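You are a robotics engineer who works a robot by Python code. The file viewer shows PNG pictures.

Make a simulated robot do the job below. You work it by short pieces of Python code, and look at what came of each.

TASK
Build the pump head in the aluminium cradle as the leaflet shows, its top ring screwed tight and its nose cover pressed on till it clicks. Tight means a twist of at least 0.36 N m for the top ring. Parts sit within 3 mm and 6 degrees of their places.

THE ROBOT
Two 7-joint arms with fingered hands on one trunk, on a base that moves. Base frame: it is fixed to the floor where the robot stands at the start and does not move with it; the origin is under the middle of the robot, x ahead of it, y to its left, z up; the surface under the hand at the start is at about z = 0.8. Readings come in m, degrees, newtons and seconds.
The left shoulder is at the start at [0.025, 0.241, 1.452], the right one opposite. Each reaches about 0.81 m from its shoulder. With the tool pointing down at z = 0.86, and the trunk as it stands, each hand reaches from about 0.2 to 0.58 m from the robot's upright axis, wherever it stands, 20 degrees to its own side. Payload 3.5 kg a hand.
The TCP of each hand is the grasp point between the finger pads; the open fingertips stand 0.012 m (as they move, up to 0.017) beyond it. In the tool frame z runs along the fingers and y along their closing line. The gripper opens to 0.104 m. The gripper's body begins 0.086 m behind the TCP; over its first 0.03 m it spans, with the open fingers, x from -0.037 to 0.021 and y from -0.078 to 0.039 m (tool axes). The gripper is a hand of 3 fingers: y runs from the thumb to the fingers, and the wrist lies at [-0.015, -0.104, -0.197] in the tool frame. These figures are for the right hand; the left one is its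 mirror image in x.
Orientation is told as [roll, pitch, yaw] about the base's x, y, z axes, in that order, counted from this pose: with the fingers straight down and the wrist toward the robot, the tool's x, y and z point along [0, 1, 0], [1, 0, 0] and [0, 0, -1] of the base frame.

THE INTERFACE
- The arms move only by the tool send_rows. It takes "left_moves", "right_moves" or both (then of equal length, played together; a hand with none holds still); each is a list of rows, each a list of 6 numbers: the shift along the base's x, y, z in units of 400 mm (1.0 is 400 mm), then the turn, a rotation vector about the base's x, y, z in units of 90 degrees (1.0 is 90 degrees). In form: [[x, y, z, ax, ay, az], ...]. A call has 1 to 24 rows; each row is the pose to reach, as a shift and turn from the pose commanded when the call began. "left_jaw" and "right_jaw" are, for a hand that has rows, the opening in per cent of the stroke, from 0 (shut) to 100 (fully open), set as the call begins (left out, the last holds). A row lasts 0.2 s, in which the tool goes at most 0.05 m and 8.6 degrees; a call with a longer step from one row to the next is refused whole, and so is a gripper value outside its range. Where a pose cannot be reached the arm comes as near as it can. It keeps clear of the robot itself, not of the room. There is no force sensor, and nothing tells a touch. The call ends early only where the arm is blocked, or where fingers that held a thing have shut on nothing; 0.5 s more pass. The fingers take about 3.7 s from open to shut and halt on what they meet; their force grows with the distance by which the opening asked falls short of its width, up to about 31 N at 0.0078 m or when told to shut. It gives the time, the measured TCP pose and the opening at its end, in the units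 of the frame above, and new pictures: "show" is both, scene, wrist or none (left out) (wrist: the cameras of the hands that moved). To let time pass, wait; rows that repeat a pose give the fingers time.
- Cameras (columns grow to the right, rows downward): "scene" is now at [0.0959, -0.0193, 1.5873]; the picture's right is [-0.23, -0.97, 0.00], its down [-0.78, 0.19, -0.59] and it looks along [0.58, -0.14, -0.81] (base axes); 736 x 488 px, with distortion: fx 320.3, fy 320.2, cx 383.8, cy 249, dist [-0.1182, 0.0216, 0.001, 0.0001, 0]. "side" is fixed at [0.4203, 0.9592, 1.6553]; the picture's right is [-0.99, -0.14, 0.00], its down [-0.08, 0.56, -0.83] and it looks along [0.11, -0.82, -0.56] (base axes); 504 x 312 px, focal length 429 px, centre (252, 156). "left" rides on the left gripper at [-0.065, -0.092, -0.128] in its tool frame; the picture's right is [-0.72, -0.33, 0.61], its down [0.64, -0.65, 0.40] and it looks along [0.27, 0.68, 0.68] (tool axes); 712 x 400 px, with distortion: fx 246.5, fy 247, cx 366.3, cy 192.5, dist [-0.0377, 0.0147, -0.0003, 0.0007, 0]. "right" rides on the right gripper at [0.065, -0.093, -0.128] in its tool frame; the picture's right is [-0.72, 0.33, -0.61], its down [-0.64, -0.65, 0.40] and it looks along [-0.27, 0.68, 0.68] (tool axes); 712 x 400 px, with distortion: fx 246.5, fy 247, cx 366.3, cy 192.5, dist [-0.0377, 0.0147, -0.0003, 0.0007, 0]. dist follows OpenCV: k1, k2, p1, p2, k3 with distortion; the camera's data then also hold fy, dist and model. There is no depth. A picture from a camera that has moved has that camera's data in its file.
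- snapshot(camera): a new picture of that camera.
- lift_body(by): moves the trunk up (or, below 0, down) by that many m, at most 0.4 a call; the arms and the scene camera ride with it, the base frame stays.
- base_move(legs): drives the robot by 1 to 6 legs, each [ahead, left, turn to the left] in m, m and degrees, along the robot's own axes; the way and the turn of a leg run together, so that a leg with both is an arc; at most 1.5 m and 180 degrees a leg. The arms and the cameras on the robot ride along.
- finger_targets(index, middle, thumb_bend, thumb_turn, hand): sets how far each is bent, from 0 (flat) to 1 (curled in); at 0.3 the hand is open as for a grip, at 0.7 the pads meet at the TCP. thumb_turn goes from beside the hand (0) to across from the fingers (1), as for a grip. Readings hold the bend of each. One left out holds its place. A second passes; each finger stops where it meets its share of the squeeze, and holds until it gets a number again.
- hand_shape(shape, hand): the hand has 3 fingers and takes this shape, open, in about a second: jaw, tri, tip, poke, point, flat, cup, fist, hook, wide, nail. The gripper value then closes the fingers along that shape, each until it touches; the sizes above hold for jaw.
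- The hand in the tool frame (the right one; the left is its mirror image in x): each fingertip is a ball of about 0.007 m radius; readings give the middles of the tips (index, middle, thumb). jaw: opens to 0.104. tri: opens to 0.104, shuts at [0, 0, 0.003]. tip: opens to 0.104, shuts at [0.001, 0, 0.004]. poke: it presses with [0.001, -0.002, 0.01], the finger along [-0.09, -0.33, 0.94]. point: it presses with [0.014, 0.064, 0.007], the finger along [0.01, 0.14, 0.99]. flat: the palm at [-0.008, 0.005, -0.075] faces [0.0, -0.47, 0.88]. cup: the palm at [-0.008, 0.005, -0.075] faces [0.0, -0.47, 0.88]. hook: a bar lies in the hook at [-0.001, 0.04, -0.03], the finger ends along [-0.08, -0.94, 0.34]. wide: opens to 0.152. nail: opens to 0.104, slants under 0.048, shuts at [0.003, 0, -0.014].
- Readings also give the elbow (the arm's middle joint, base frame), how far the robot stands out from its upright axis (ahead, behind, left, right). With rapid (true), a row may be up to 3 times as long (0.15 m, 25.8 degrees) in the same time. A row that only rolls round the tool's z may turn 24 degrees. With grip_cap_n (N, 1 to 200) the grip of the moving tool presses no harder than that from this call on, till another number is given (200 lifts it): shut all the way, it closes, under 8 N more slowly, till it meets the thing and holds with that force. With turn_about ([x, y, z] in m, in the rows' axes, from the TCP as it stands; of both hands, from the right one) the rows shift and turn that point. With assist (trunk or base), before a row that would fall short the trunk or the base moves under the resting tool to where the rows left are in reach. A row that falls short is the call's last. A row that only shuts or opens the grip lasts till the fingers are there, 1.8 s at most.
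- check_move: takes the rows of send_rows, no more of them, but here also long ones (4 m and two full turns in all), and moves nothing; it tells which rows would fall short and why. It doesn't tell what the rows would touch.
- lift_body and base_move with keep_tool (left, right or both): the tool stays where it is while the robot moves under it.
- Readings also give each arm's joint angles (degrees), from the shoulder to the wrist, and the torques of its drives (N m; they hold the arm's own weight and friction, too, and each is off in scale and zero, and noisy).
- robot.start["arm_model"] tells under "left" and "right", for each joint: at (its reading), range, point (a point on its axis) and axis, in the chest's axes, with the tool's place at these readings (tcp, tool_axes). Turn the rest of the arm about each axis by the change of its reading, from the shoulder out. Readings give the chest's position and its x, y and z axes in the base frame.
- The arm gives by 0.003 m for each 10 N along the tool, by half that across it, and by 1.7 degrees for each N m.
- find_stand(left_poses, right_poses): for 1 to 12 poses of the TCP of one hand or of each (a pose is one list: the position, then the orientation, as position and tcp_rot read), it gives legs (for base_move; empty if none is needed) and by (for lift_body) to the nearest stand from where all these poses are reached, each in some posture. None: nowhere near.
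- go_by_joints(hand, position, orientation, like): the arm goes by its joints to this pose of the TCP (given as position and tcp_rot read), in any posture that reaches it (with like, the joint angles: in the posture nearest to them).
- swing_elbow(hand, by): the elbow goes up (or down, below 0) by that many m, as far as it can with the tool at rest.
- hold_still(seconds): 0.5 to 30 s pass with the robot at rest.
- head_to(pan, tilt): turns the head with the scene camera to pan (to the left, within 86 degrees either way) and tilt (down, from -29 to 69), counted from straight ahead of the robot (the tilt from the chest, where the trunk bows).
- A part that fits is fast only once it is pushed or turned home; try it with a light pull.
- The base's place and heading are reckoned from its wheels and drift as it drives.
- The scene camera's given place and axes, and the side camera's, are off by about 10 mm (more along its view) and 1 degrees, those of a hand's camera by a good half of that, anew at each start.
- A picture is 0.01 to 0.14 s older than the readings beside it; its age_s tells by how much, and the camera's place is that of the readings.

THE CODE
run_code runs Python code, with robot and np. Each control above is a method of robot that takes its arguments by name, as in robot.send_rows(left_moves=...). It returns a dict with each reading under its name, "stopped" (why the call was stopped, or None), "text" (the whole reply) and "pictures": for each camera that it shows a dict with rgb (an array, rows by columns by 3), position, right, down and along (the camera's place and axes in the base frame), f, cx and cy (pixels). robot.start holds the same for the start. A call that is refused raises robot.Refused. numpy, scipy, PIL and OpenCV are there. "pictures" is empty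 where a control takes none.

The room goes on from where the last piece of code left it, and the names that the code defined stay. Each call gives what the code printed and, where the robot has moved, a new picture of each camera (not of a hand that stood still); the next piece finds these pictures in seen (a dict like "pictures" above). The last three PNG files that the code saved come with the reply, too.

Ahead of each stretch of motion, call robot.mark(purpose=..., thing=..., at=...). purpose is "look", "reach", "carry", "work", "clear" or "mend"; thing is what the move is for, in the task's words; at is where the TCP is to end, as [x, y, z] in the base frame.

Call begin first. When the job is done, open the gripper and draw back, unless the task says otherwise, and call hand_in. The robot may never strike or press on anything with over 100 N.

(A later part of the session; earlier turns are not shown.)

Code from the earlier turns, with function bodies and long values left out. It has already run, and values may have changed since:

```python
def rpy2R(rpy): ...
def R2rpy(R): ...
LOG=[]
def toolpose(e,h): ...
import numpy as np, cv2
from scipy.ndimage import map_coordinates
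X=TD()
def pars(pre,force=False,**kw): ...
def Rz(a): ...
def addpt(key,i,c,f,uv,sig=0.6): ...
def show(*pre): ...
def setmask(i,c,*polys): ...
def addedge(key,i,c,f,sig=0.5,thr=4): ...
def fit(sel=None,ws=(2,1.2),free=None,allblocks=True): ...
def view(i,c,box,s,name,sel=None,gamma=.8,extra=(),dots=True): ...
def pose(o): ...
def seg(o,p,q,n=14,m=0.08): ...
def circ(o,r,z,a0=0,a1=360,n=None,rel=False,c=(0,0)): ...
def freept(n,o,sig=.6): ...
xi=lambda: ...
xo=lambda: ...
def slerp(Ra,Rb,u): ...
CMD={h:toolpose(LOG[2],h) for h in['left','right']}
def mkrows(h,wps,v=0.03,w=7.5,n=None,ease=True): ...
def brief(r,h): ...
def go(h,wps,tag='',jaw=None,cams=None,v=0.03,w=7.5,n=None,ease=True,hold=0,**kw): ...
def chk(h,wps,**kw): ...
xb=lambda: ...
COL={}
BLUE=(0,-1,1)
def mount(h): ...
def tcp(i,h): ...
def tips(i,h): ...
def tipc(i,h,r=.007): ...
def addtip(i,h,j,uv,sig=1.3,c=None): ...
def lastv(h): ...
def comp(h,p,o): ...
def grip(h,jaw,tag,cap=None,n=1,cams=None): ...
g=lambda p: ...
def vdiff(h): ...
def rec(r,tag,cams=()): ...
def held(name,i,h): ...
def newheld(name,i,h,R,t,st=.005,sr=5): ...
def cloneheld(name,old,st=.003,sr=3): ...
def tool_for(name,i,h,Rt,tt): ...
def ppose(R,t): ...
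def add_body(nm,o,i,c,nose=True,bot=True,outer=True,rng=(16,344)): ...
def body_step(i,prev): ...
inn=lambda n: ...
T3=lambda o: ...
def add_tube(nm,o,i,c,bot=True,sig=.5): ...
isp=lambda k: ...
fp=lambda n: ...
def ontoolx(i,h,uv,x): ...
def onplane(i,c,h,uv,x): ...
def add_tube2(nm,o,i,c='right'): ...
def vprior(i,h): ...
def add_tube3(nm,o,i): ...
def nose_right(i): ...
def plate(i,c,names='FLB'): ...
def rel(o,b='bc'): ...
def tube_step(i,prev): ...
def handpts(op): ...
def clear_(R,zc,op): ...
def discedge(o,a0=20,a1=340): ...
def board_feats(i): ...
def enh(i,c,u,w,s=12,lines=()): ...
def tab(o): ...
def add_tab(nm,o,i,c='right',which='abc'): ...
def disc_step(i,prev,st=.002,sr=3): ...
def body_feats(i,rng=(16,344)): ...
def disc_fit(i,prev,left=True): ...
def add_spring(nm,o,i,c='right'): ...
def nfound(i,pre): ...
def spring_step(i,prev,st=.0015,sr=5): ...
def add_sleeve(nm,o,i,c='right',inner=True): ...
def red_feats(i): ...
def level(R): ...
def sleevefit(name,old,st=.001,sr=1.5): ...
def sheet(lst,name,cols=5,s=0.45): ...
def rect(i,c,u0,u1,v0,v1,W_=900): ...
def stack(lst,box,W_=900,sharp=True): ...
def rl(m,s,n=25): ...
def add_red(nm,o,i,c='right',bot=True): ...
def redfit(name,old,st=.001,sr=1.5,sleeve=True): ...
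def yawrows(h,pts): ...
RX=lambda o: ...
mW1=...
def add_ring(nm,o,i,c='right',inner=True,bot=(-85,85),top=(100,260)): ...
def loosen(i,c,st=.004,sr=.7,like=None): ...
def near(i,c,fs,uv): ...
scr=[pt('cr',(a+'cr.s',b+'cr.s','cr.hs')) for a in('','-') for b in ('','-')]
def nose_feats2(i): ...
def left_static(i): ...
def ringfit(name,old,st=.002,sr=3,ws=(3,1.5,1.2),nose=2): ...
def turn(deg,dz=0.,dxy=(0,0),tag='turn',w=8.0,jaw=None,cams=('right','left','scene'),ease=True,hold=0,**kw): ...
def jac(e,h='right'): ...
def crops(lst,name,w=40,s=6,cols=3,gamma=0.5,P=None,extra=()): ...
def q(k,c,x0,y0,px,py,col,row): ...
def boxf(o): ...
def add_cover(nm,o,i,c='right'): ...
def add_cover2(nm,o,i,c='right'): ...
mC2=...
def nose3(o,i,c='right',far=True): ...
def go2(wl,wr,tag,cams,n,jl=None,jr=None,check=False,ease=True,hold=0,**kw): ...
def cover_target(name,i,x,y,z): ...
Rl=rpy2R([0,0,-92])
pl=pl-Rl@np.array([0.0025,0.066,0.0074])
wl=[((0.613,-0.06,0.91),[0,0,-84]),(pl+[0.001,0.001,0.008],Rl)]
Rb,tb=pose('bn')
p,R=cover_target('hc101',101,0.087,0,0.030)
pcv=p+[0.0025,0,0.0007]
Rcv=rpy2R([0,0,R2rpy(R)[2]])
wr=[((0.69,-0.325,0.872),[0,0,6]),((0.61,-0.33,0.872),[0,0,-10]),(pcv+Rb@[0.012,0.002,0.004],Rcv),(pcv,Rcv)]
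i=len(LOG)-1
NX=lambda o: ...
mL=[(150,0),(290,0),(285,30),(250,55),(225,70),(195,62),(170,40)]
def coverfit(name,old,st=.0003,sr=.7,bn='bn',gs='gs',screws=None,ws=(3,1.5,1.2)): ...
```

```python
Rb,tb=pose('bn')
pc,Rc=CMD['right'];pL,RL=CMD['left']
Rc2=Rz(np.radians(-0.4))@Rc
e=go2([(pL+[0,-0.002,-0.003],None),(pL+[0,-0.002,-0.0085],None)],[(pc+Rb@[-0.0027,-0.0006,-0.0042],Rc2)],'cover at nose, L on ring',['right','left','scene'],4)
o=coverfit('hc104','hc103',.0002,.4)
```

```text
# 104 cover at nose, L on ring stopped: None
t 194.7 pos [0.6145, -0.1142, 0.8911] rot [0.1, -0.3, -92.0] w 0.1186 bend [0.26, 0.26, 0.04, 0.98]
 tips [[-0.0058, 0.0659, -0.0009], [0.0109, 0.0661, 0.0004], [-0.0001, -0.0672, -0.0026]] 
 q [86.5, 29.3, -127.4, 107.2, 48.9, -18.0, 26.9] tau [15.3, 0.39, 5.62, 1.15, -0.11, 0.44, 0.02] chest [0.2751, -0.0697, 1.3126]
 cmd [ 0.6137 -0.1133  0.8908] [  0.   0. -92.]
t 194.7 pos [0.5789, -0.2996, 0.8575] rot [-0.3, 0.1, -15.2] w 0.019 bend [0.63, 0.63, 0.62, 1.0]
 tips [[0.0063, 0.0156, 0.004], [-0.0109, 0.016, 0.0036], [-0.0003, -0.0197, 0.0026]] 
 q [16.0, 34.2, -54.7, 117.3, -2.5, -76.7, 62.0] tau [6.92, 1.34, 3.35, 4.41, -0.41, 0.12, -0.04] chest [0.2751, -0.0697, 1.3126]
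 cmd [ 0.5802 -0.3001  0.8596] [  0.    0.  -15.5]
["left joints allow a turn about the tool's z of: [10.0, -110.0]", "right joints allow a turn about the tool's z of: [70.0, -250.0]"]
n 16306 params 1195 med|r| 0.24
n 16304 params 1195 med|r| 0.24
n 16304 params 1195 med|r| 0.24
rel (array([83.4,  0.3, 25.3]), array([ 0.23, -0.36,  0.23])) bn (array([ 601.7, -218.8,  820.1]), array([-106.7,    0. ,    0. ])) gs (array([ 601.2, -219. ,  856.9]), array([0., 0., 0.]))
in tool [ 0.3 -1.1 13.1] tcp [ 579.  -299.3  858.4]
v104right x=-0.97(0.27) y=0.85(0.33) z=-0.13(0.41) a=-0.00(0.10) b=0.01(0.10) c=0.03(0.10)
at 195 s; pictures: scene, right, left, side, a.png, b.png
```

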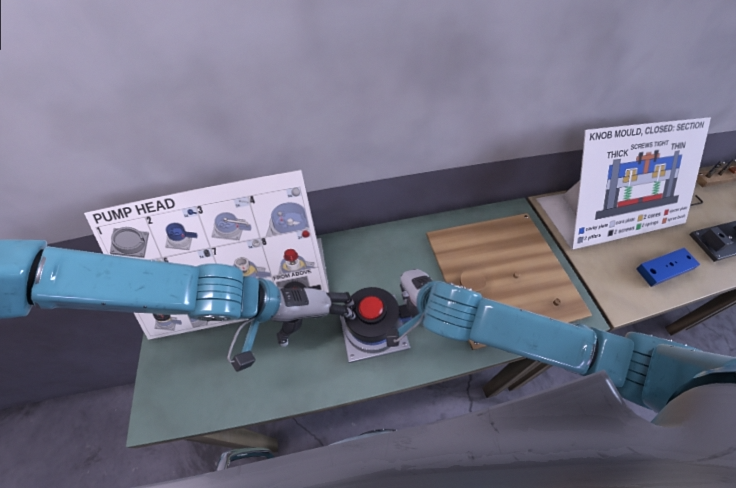

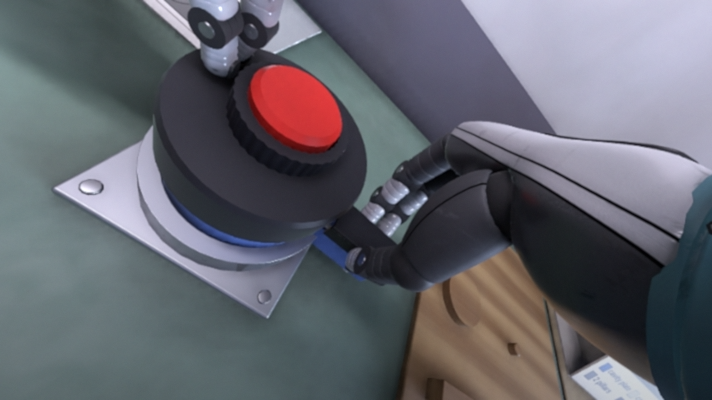

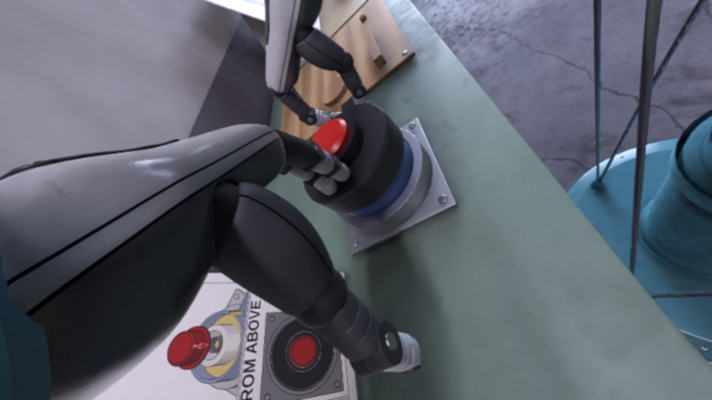

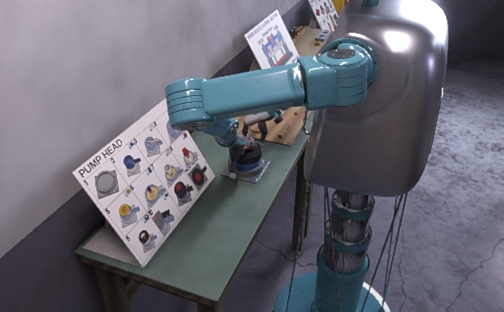

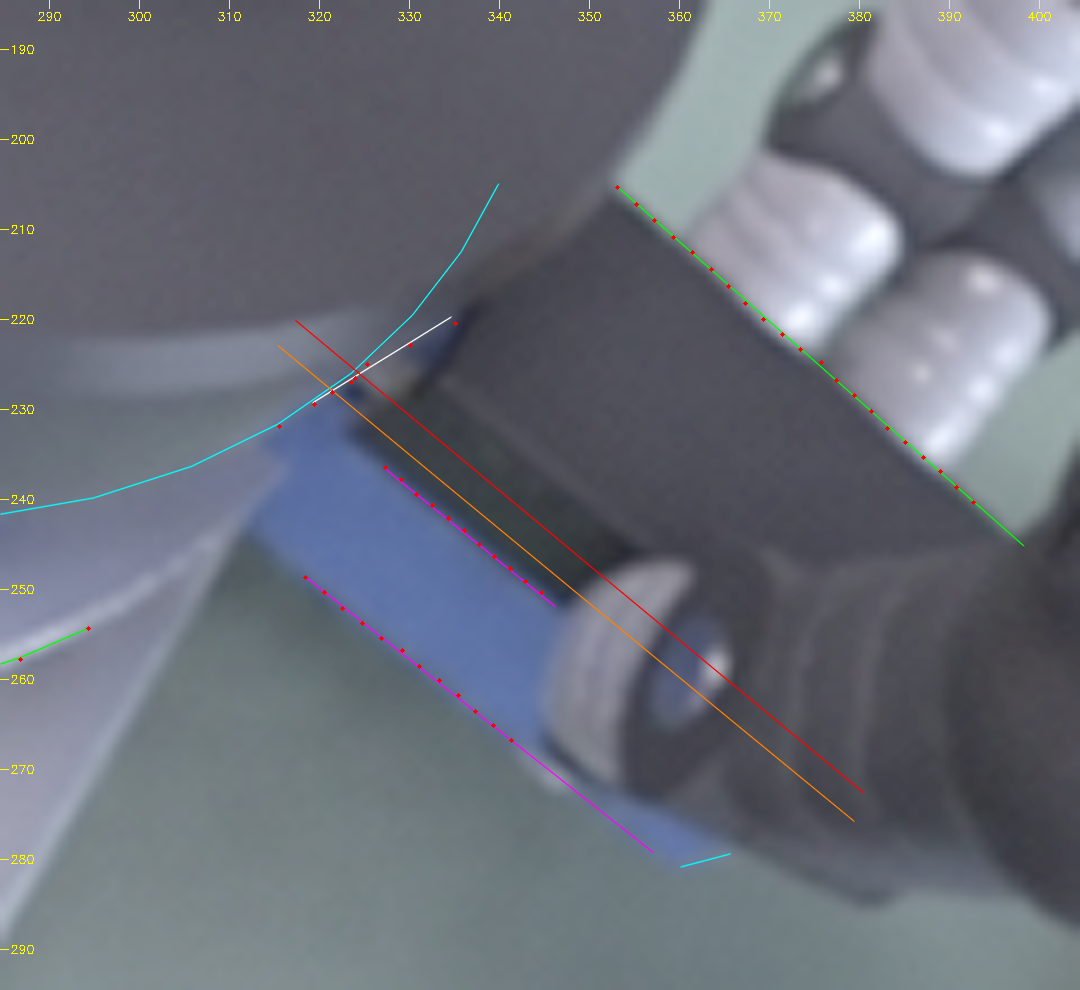

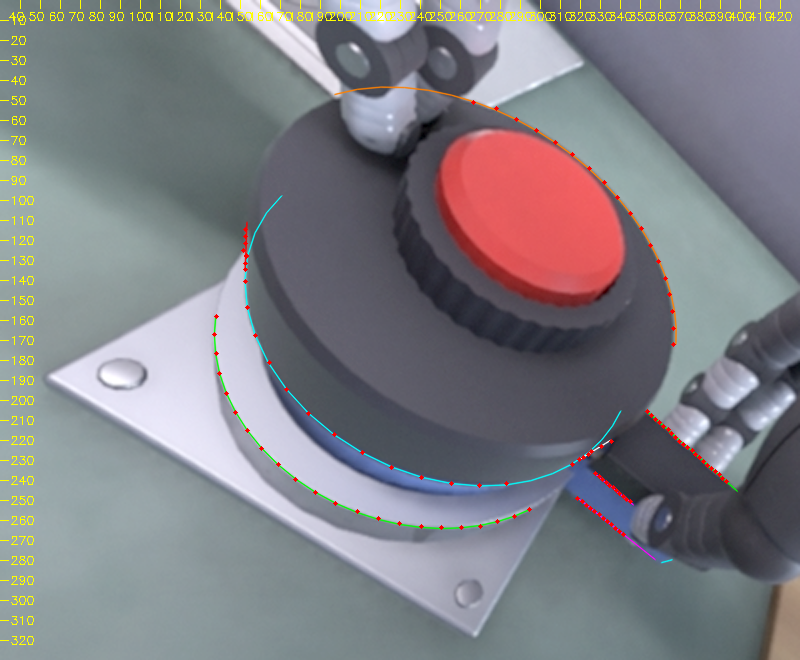

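```python
pc,Rc=CMD['right'];pL,RL=CMD['left']
e=go2([(pL+[0,0.0005,-0.003],None)],[(pc+Rb@[0.0004,-0.0003,-0.001],Rc),(pc+Rb@[0.0005,-0.0003,-0.0065],Rc)],'cover entering',['right','left','scene'],4)
o=coverfit('hc105','hc104',.0006,1.5)
```

```text
# 105 cover entering stopped: None
t 196.1 pos [0.6144, -0.1131, 0.8895] rot [0.2, -0.9, -92.0] w 0.1196 bend [0.26, 0.26, 0.04, 0.98]
 tips [[-0.0058, 0.0659, -0.0009], [0.0108, 0.0664, -0.0007], [-0.0001, -0.0672, -0.0026]] 
 q [85.8, 29.8, -127.1, 106.9, 48.2, -17.4, 26.8] tau [13.01, -0.12, 4.17, 0.51, -0.05, -0.23, -0.03] chest [0.275, -0.0695, 1.3126]
 cmd [ 0.6137 -0.1128  0.8878] [  0.   0. -92.]
t 196.1 pos [0.578, -0.2997, 0.853] rot [-0.4, 0.0, -15.4] w 0.0201 bend [0.63, 0.63, 0.61, 1.0]
 tips [[0.0063, 0.0156, 0.004], [-0.0109, 0.016, 0.0036], [0.0009, -0.019, 0.0027]] 
 q [15.5, 34.1, -54.9, 116.3, -3.1, -75.4, 62.3] tau [5.92, 1.15, 2.97, 4.4, 0.05, 0.15, 0.02] chest [0.275, -0.0695, 1.3126]
 cmd [ 0.5798 -0.3005  0.8531] [  0.    0.  -15.5]
["left joints allow a turn about the tool's z of: [10.0, -160.0]", "right joints allow a turn about the tool's z of: [80.0, -250.0]"]
n 16419 params 1207 med|r| 0.24
n 16417 params 1207 med|r| 0.24
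n 16416 params 1207 med|r| 0.24
rel (array([84.2,  0.4, 19.4]), array([-0.65,  0.36,  0.38])) bn (array([ 601.6, -218.8,  820.1]), array([-106.66,    0.  ,    0.  ])) gs (array([ 601.2, -219. ,  857. ]), array([0., 0., 0.]))
in tool [ 0.3 -0.8 12.8] tcp [ 578.6 -300.   852.3]
v105right x=0.37(0.24) y=1.00(0.31) z=0.21(0.38) a=-0.17(0.10) b=-0.01(0.10) c=0.06(0.10)
at 196 s; pictures: scene, right, side, a.png, b.png
```

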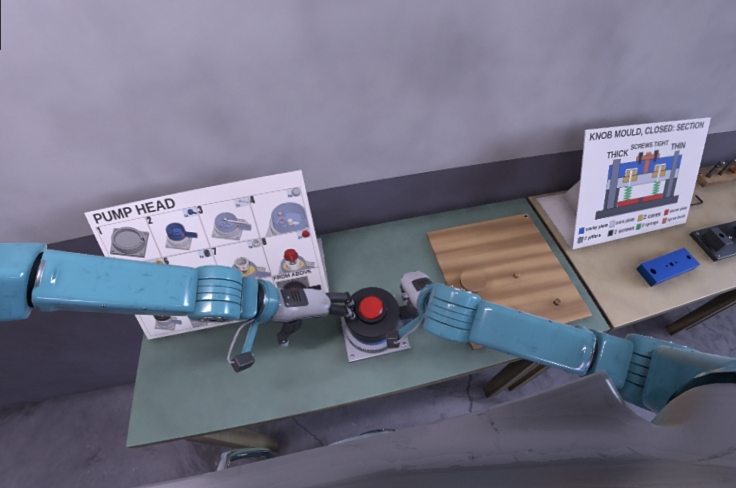

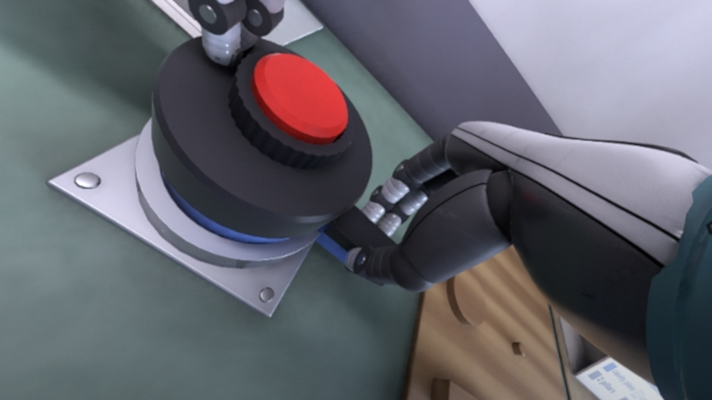

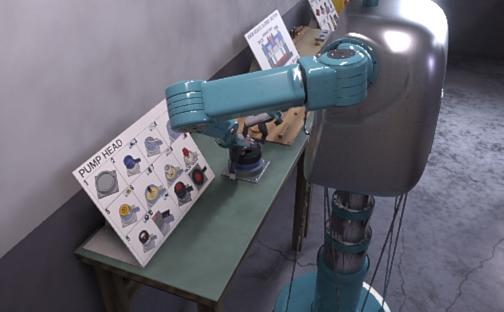

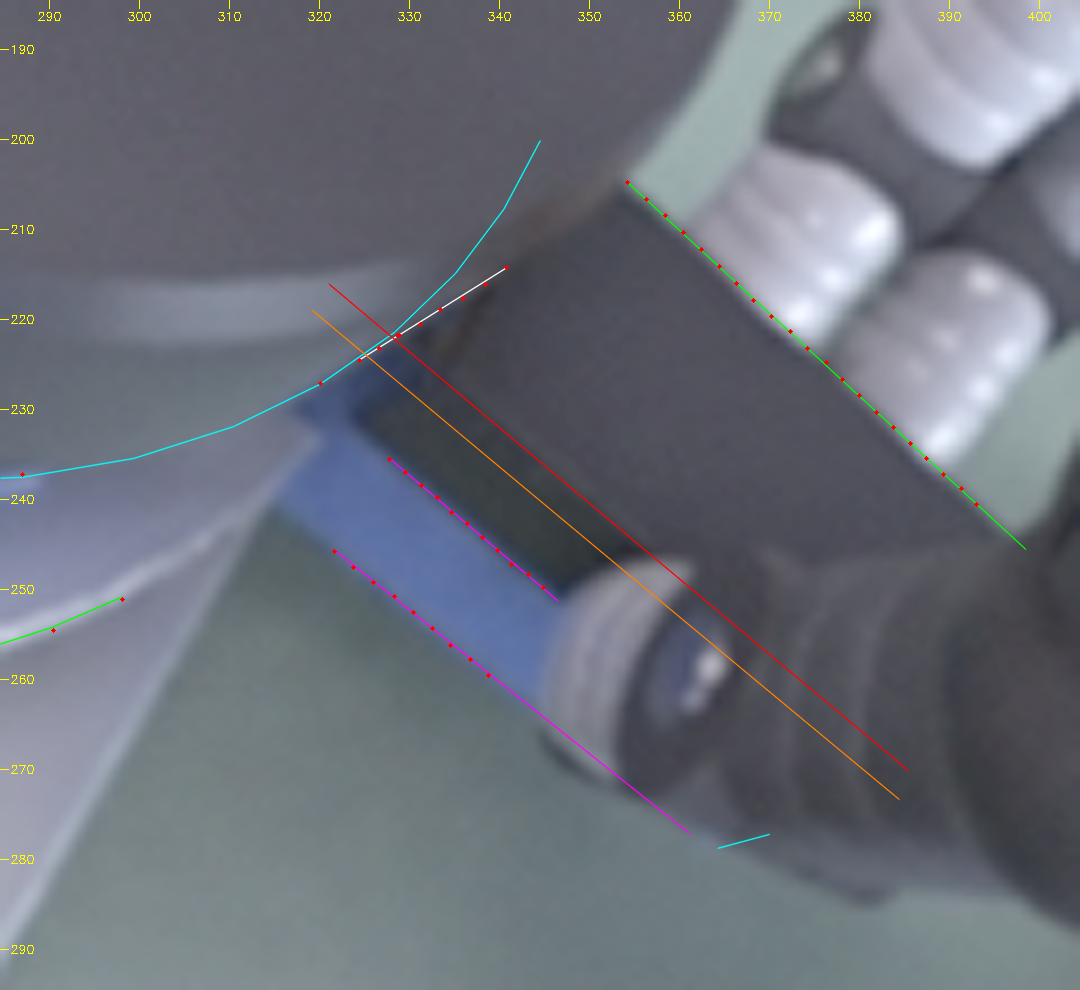

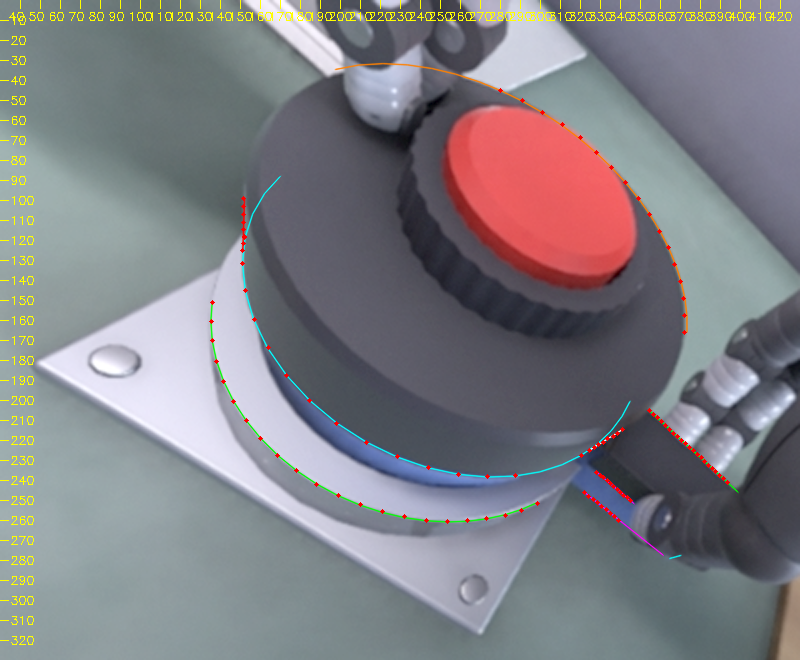

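```python
robot.mark(purpose='work',thing='nose cover',at=[0.579,-0.3005,0.846])
pc,Rc=CMD['right']
e=go('right',[(pc+[0,0,-0.0055],None)],'press cover 1',cams=['right','left','scene'],n=4,ease=False,grip_cap_n=20)
o=coverfit('hc106','hc105',.001,2)
def wrench(i,j,h='right'):
    d=np.array(LOG[i][h+'_joint torques'])-np.array(LOG[j][h+'_joint torques'])
    J=jac(LOG[i],h);w_=1/np.array([.5,.5,.4,.4,.1,.1,.05])
    A=np.vstack([J*w_[:,None],np.c_[np.zeros((3,3)),np.eye(3)/0.15]]);return np.round(np.linalg.lstsq(A,np.r_[d*w_,0,0,0],rcond=None)[0],2)
print('F',wrench(106,104))
```

```text
# 106 press cover 1 stopped: None
t 197.2 pos [0.5781, -0.3005, 0.8484] rot [-0.4, 0.0, -15.4] w 0.019 bend [0.63, 0.63, 0.62, 1.0]
 tips [[0.007, 0.0166, 0.0035], [-0.0109, 0.016, 0.0036], [0.0007, -0.018, 0.0028]] 
 q [15.2, 33.9, -54.9, 115.4, -3.5, -74.5, 62.5] tau [5.06, 2.07, 2.94, 4.05, -0.15, -0.05, -0.09] chest [0.2749, -0.0694, 1.3126]
 cmd [ 0.5798 -0.3005  0.8476] [  0.    0.  -15.5]
["right joints allow a turn about the tool's z of: [80.0, -250.0]"]
n 16526 params 1219 med|r| 0.24
n 16525 params 1219 med|r| 0.24
n 16523 params 1219 med|r| 0.24
rel (array([84.4,  0.3, 14.7]), array([-0.29,  0.19,  0.33])) bn (array([ 601.6, -218.8,  820.1]), array([-106.66,    0.  ,    0.  ])) gs (array([ 601.1, -219. ,  857.1]), array([0., 0., 0.]))
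in tool [ 0.3 -0.7 12.7] tcp [ 578.3 -300.2  847.4]
v106right x=0.33(0.23) y=1.34(0.30) z=-0.34(0.36) a=-0.01(0.10) b=0.08(0.10) c=0.02(0.10)
F [-1.46 -0.15 -1.62  0.03 -0.07  0.04]
at 197 s; pictures: scene, right, side, a.png, b.png
```

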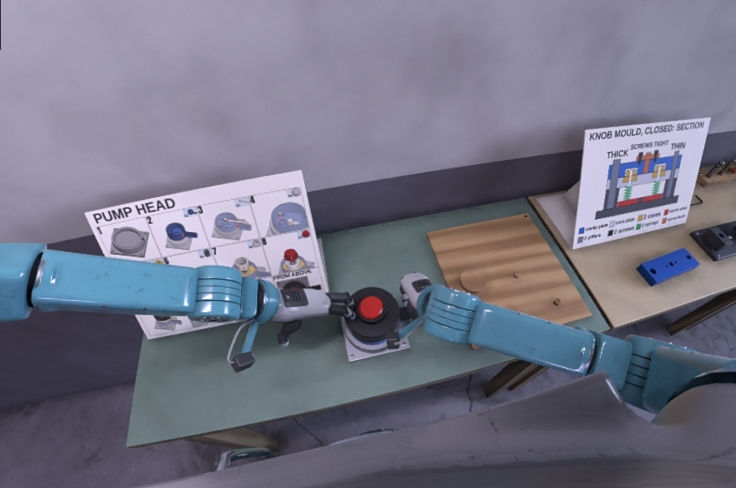

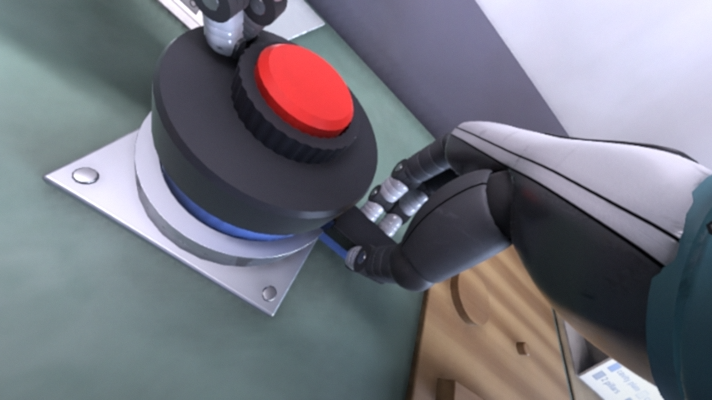

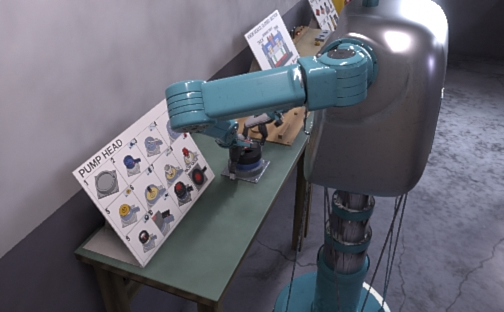

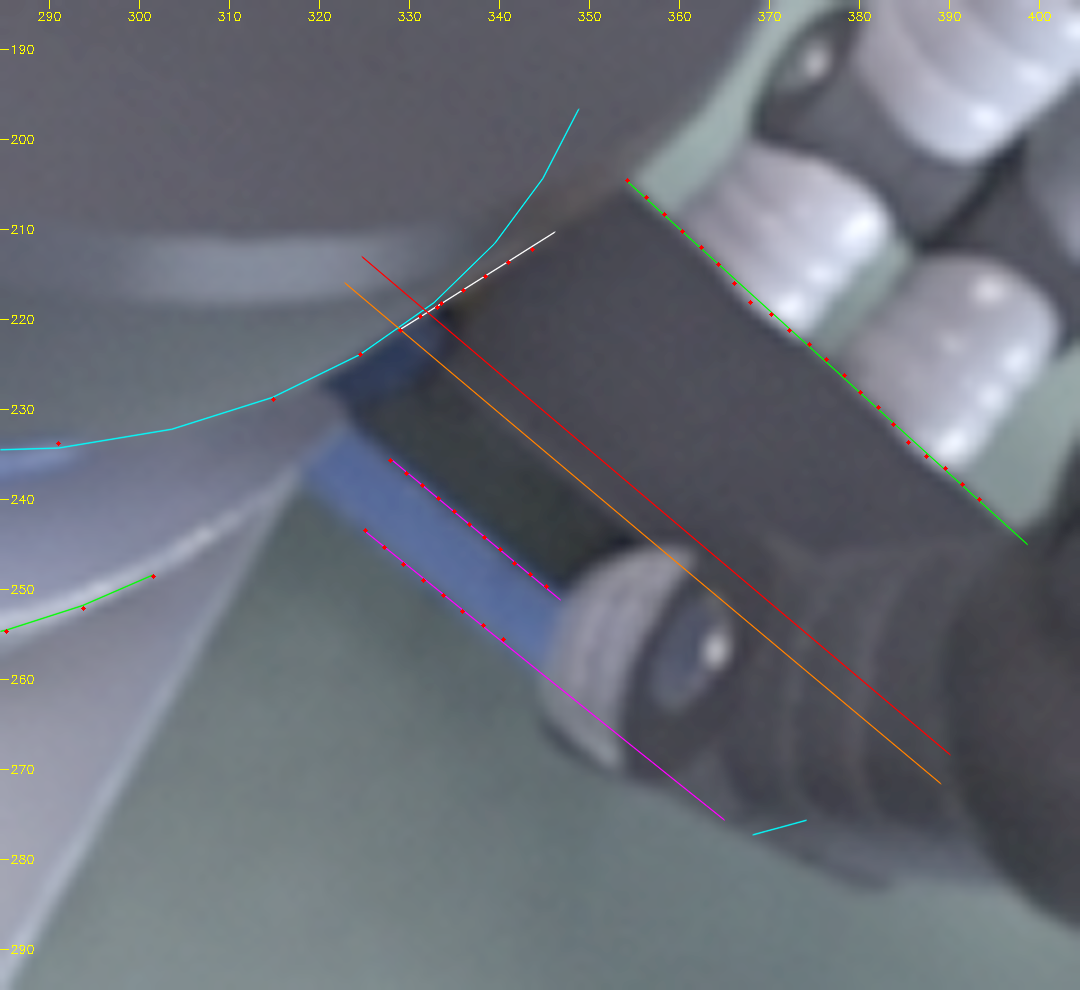

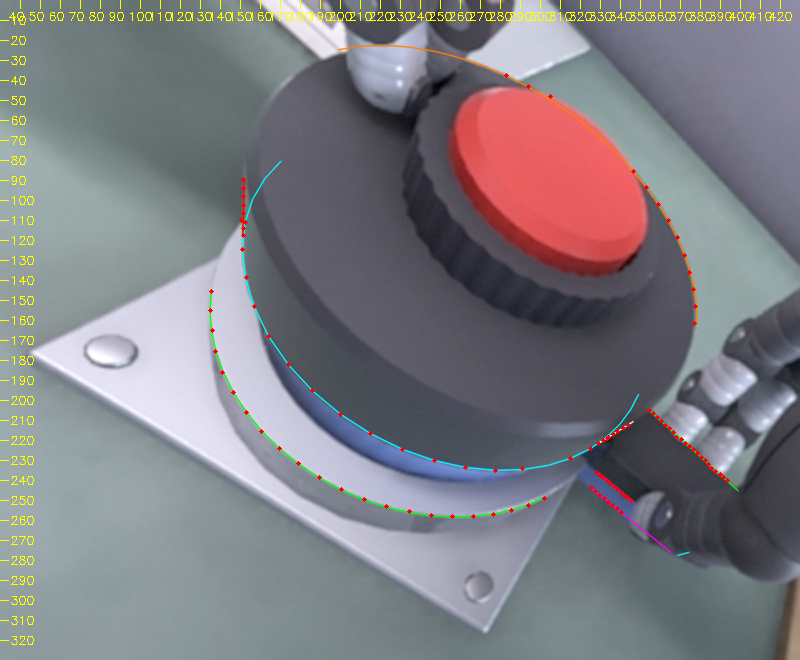

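```python
pc,Rc=CMD['right']
e=go('right',[(pc+[0.0003,0,-0.0065],None)],'press cover 2',cams=['right','left','scene'],n=4,ease=False)
o=coverfit('hc107','hc106',.0015,3)
print('F',wrench(107,104),'FL',wrench(107,103,'left'))
```

```text
# 107 press cover 2 stopped: None
t 199.9 pos [0.579, -0.3001, 0.8461] rot [-0.2, -0.3, -15.3] w 0.0189 bend [0.64, 0.64, 0.61, 1.0]
 tips [[0.0067, 0.0141, 0.0037], [-0.0113, 0.0155, 0.0033], [0.001, -0.019, 0.0034]] 
 q [15.2, 33.6, -55.0, 114.7, -3.9, -73.9, 62.6] tau [3.43, 1.62, 1.62, 1.92, 0.56, -0.03, -0.08] chest [0.2757, -0.0695, 1.3115]
 cmd [ 0.5801 -0.3005  0.8411] [  0.    0.  -15.5]
["right joints allow a turn about the tool's z of: [80.0, -250.0]"]
n 16631 params 1231 med|r| 0.24
n 16629 params 1231 med|r| 0.24
n 16629 params 1231 med|r| 0.24
rel (array([83.7,  1.3, 12.9]), array([0.37, 0.31, 1.26])) bn (array([ 601.7, -218.8,  820.1]), array([-106.67,    0.  ,    0.  ])) gs (array([ 601.1, -219.1,  857.2]), array([0., 0., 0.]))
in tool [ 0.3 -0.7 12.3] tcp [ 579.4 -299.8  845.3]
v107right x=-0.13(0.22) y=0.40(0.29) z=-0.39(0.35) a=0.03(0.10) b=0.01(0.10) c=-0.00(0.09)
F [ 0.86  1.4  -9.87  0.05  0.    0.04] FL [ 0.17 -1.42 -8.51  0.17 -0.03  0.1 ]
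at 200 s; pictures: scene, side, a.png, b.png
```

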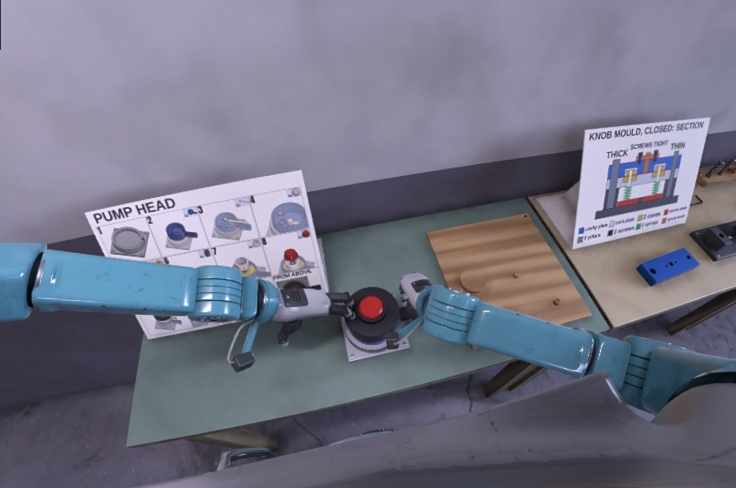

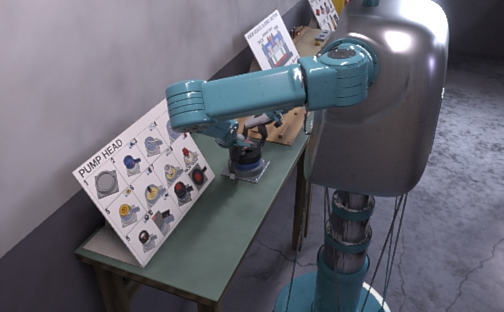

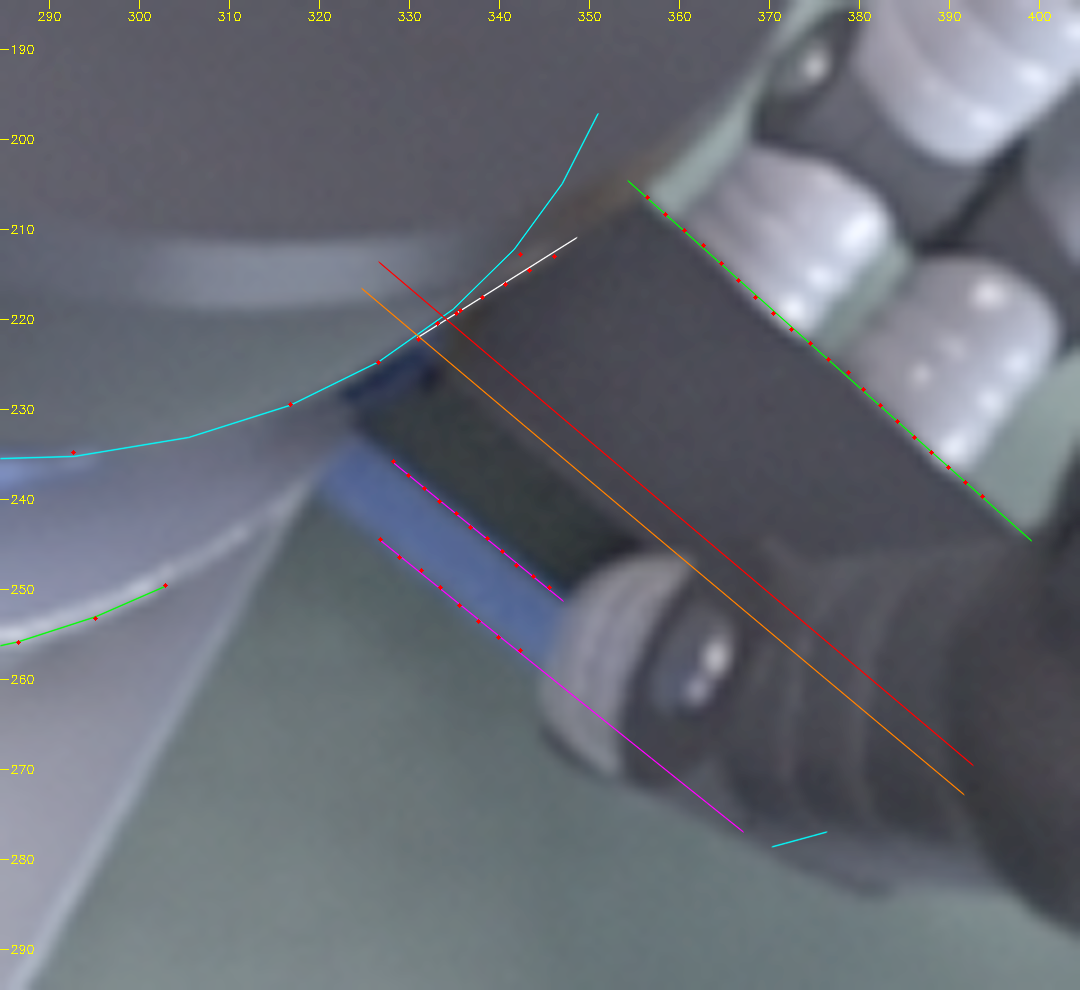

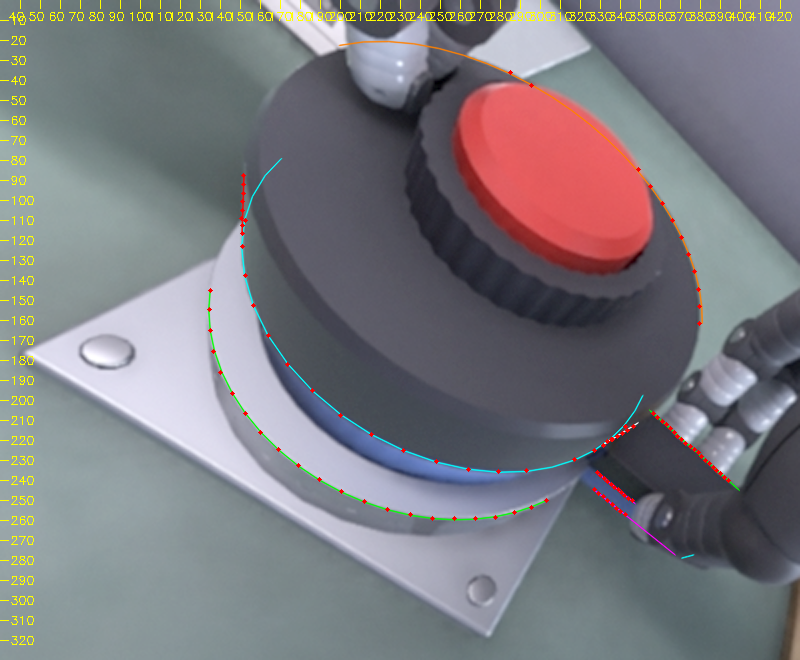

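```python
pc,Rc=CMD['right'];pL,RL=CMD['left']
e=go2([(pL+[0,0.0003,-0.002],None)],[(pc+[-0.0005,0,-0.0065],None)],'press cover 3',['right','left','scene'],4,ease=False,grip_cap_n=30)
o=coverfit('hc108','hc107',.0015,3)
print('F',wrench(108,104),'FL',wrench(108,103,'left'))
```

```text
# 108 press cover 3 stopped: None
t 202.8 pos [0.6157, -0.1133, 0.8892] rot [0.4, -1.3, -91.8] w 0.1196 bend [0.26, 0.26, 0.04, 0.98]
 tips [[-0.0058, 0.0659, -0.0009], [0.0117, 0.0666, -0.0011], [-0.0001, -0.0672, -0.0026]] 
 q [85.4, 29.9, -126.9, 106.7, 47.9, -17.3, 26.7] tau [12.09, -0.02, 3.48, 1.28, -0.06, -0.56, 0.0] chest [0.2736, -0.068, 1.3108]
 cmd [ 0.6137 -0.1125  0.8858] [  0.   0. -92.]
t 202.8 pos [0.5805, -0.2981, 0.8454] rot [0.0, -0.4, -15.2] w 0.0186 bend [0.65, 0.65, 0.61, 1.0]
 tips [[0.0049, 0.0147, 0.003], [-0.0113, 0.0155, 0.0033], [-0.0003, -0.0192, 0.0034]] 
 q [15.0, 33.7, -54.9, 114.4, -4.1, -73.1, 62.6] tau [0.03, 3.4, -0.44, -2.11, 1.19, -0.72, -0.12] chest [0.2736, -0.068, 1.3108]
 cmd [ 0.5796 -0.3005  0.8346] [  0.    0.  -15.5]
["left joints allow a turn about the tool's z of: [10.0, -160.0]", "right joints allow a turn about the tool's z of: [80.0, -250.0]"]
n 16736 params 1243 med|r| 0.24
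n 16735 params 1243 med|r| 0.24
n 16735 params 1243 med|r| 0.24
rel (array([82.9,  1.8, 12.4]), array([0.69, 0.71, 2.11])) bn (array([ 601.6, -218.8,  820.1]), array([-106.67,    0.  ,    0.  ])) gs (array([ 601.1, -219.1,  857.1]), array([0., 0., 0.]))
in tool [ 0.3 -0.4 11.6] tcp [ 579.8 -299.1  844.1]
v108right x=0.65(0.22) y=1.10(0.29) z=1.38(0.33) a=-0.01(0.10) b=0.08(0.10) c=-0.04(0.10)
F [  2.57   0.4  -22.7    0.07  -0.05  -0.01] FL [ -1.09  -0.57 -10.19   0.17  -0.1    0.09]
at 203 s; pictures: scene, side, a.png, b.png
```

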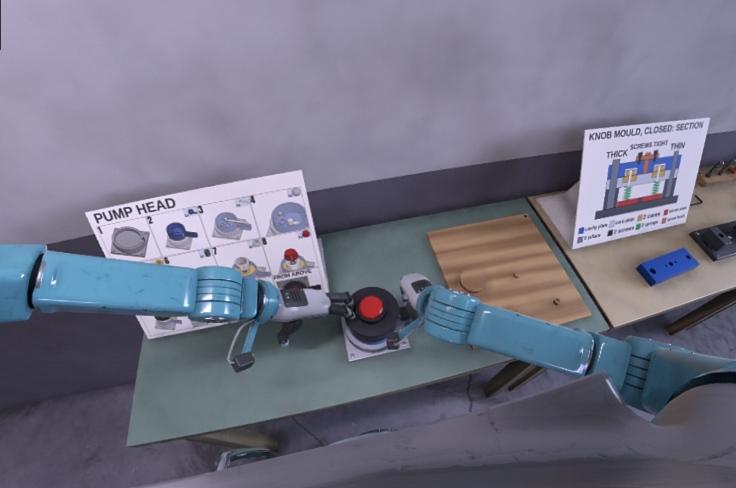

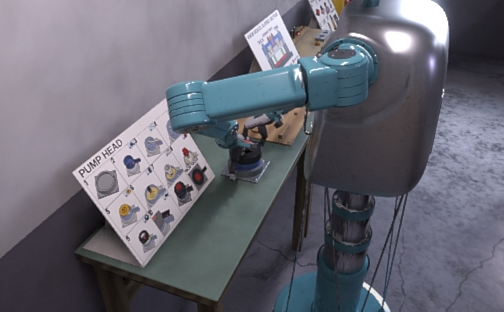

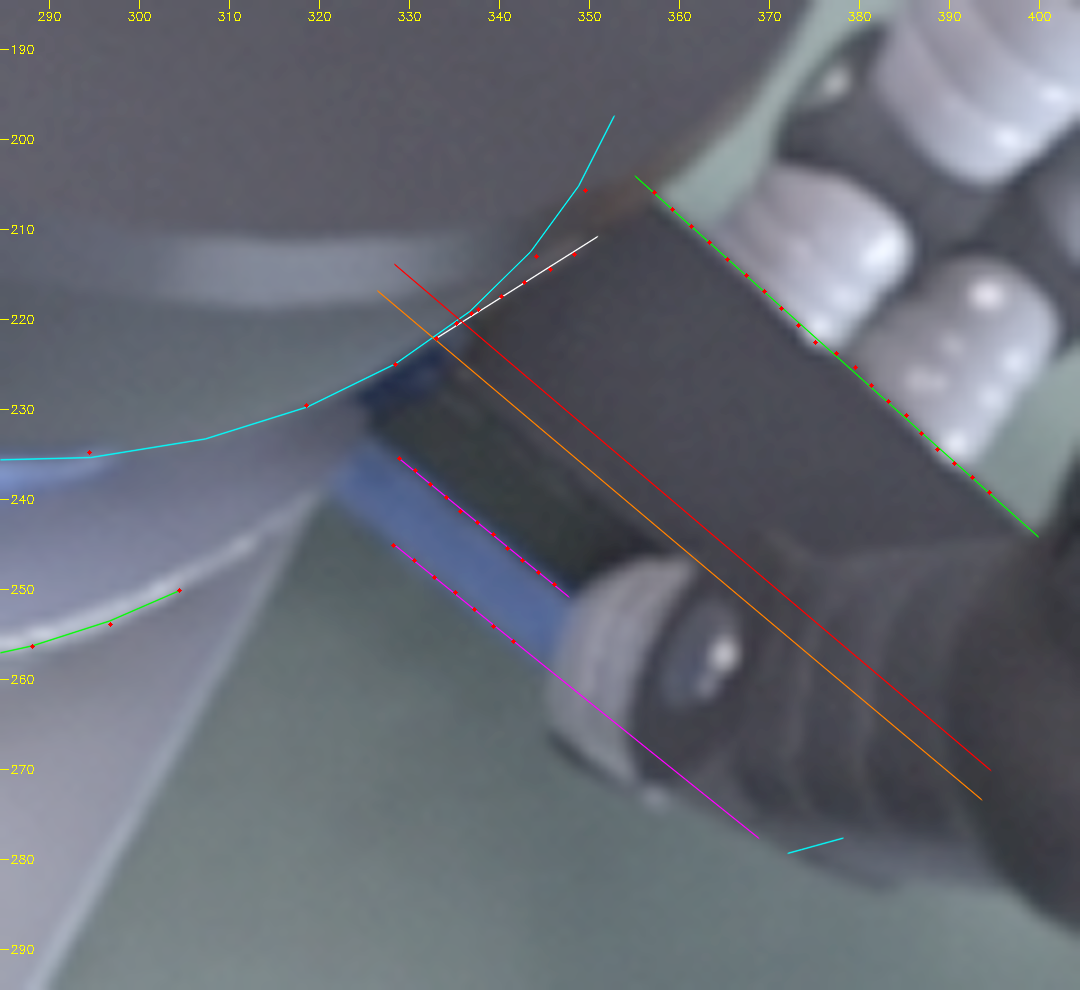

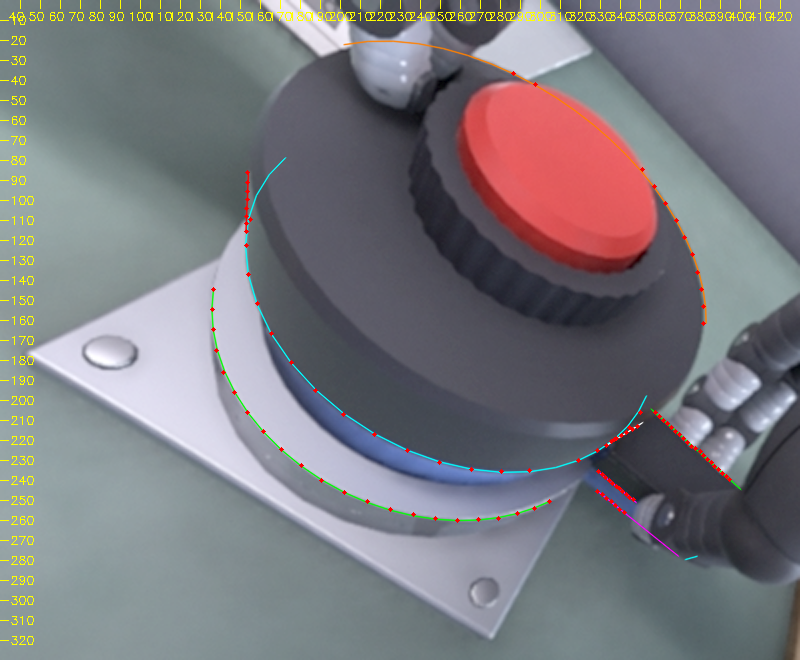

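```python
pc,Rc=CMD['right'];pL,RL=CMD['left']
robot.mark(purpose='work',thing='nose cover',at=[0.580,-0.3,0.85])
e=go('right',[(np.array([0.5805,-0.3000,0.8505]),None)],'pull test',cams=['right','left','scene'],n=4,ease=False,grip_cap_n=12)
o=coverfit('hc109','hc108',.0015,3,ws=(5,3,1.2))
print('F',wrench(109,104),'FL',wrench(109,103,'left'))
def band(i):
    a=np.array(LOG[i]['pictures']['right']['rgb'],float);b=a[...,2]-a[...,0]
    out=[]
    for c in ([332,242],[336,245],[340,248]):
        s=np.linspace(-14,14,281);n=np.array([-0.63,0.776]);P_=np.array(c)[:,None]+n[:,None]*s
        v=map_coordinates(b,[P_[1],P_[0]],order=1);m=v>(v.max()+np.median(v[:30]))/2;out.append((round(s[m].min(),1),round(s[m].max(),1)))
    return out
for k in range(104,110): print(k,band(k))
```

```text
# 109 pull test stopped: None
t 204.2 pos [0.5776, -0.2989, 0.8477] rot [-0.3, 0.3, -15.2] w 0.0185 bend [0.63, 0.63, 0.62, 1.0]
 tips [[0.0062, 0.0157, 0.0039], [-0.0106, 0.0155, 0.0043], [-0.0003, -0.0192, 0.0034]] 
 q [15.9, 34.1, -55.7, 115.3, -3.2, -74.7, 62.9] tau [7.41, 1.96, 4.51, 5.63, -0.63, 0.09, -0.05] chest [0.2749, -0.0703, 1.3119]
 cmd [ 0.5805 -0.3     0.8505] [  0.    0.  -15.5]
["right joints allow a turn about the tool's z of: [80.0, -250.0]"]
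n 16847 params 1255 med|r| 0.24
n 16847 params 1255 med|r| 0.24
n 16842 params 1255 med|r| 0.24
rel (array([83.6,  0.3, 14.1]), array([ 0.17,  0.15, -0.53])) bn (array([ 601.7, -218.8,  820.1]), array([-106.69,    0.  ,    0.  ])) gs (array([ 601.1, -219.1,  857.2]), array([0., 0., 0.]))
in tool [ 0.3 -0.9 13.1] tcp [ 578.8 -299.5  847.3]
v109right x=-0.70(0.22) y=0.74(0.29) z=-0.56(0.33) a=0.02(0.10) b=0.11(0.10) c=-0.12(0.09)
F [-1.83 -1.06  4.82  0.08 -0.01  0.03] FL [  0.72  -2.19 -12.25   0.27   0.01   0.1 ]
104 [(np.float64(-1.2), np.float64(13.8)), (np.float64(-0.9), np.float64(13.8)), (np.float64(-0.5), np.float64(14.0))]
105 [(np.float64(-2.1), np.float64(9.5)), (np.float64(-1.8), np.float64(9.7)), (np.float64(-1.1), np.float64(9.9))]
106 [(np.float64(-2.2), np.float64(5.7)), (np.float64(-2.0), np.float64(6.0)), (np.float64(-1.7), np.float64(6.2))]
107 [(np.float64(-2.1), np.float64(5.5)), (np.float64(-2.1), np.float64(5.7)), (np.float64(-1.7), np.float64(5.9))]
108 [(np.float64(-2.9), np.float64(4.9)), (np.float64(-2.8), np.float64(5.1)), (np.float64(-2.5), np.float64(5.3))]
109 [(np.float64(-1.7), np.float64(5.8)), (np.float64(-1.6), np.float64(6.1)), (np.float64(-1.0), np.float64(6.4))]
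at 204 s; pictures: scene, right, side, a.png, b.png
```

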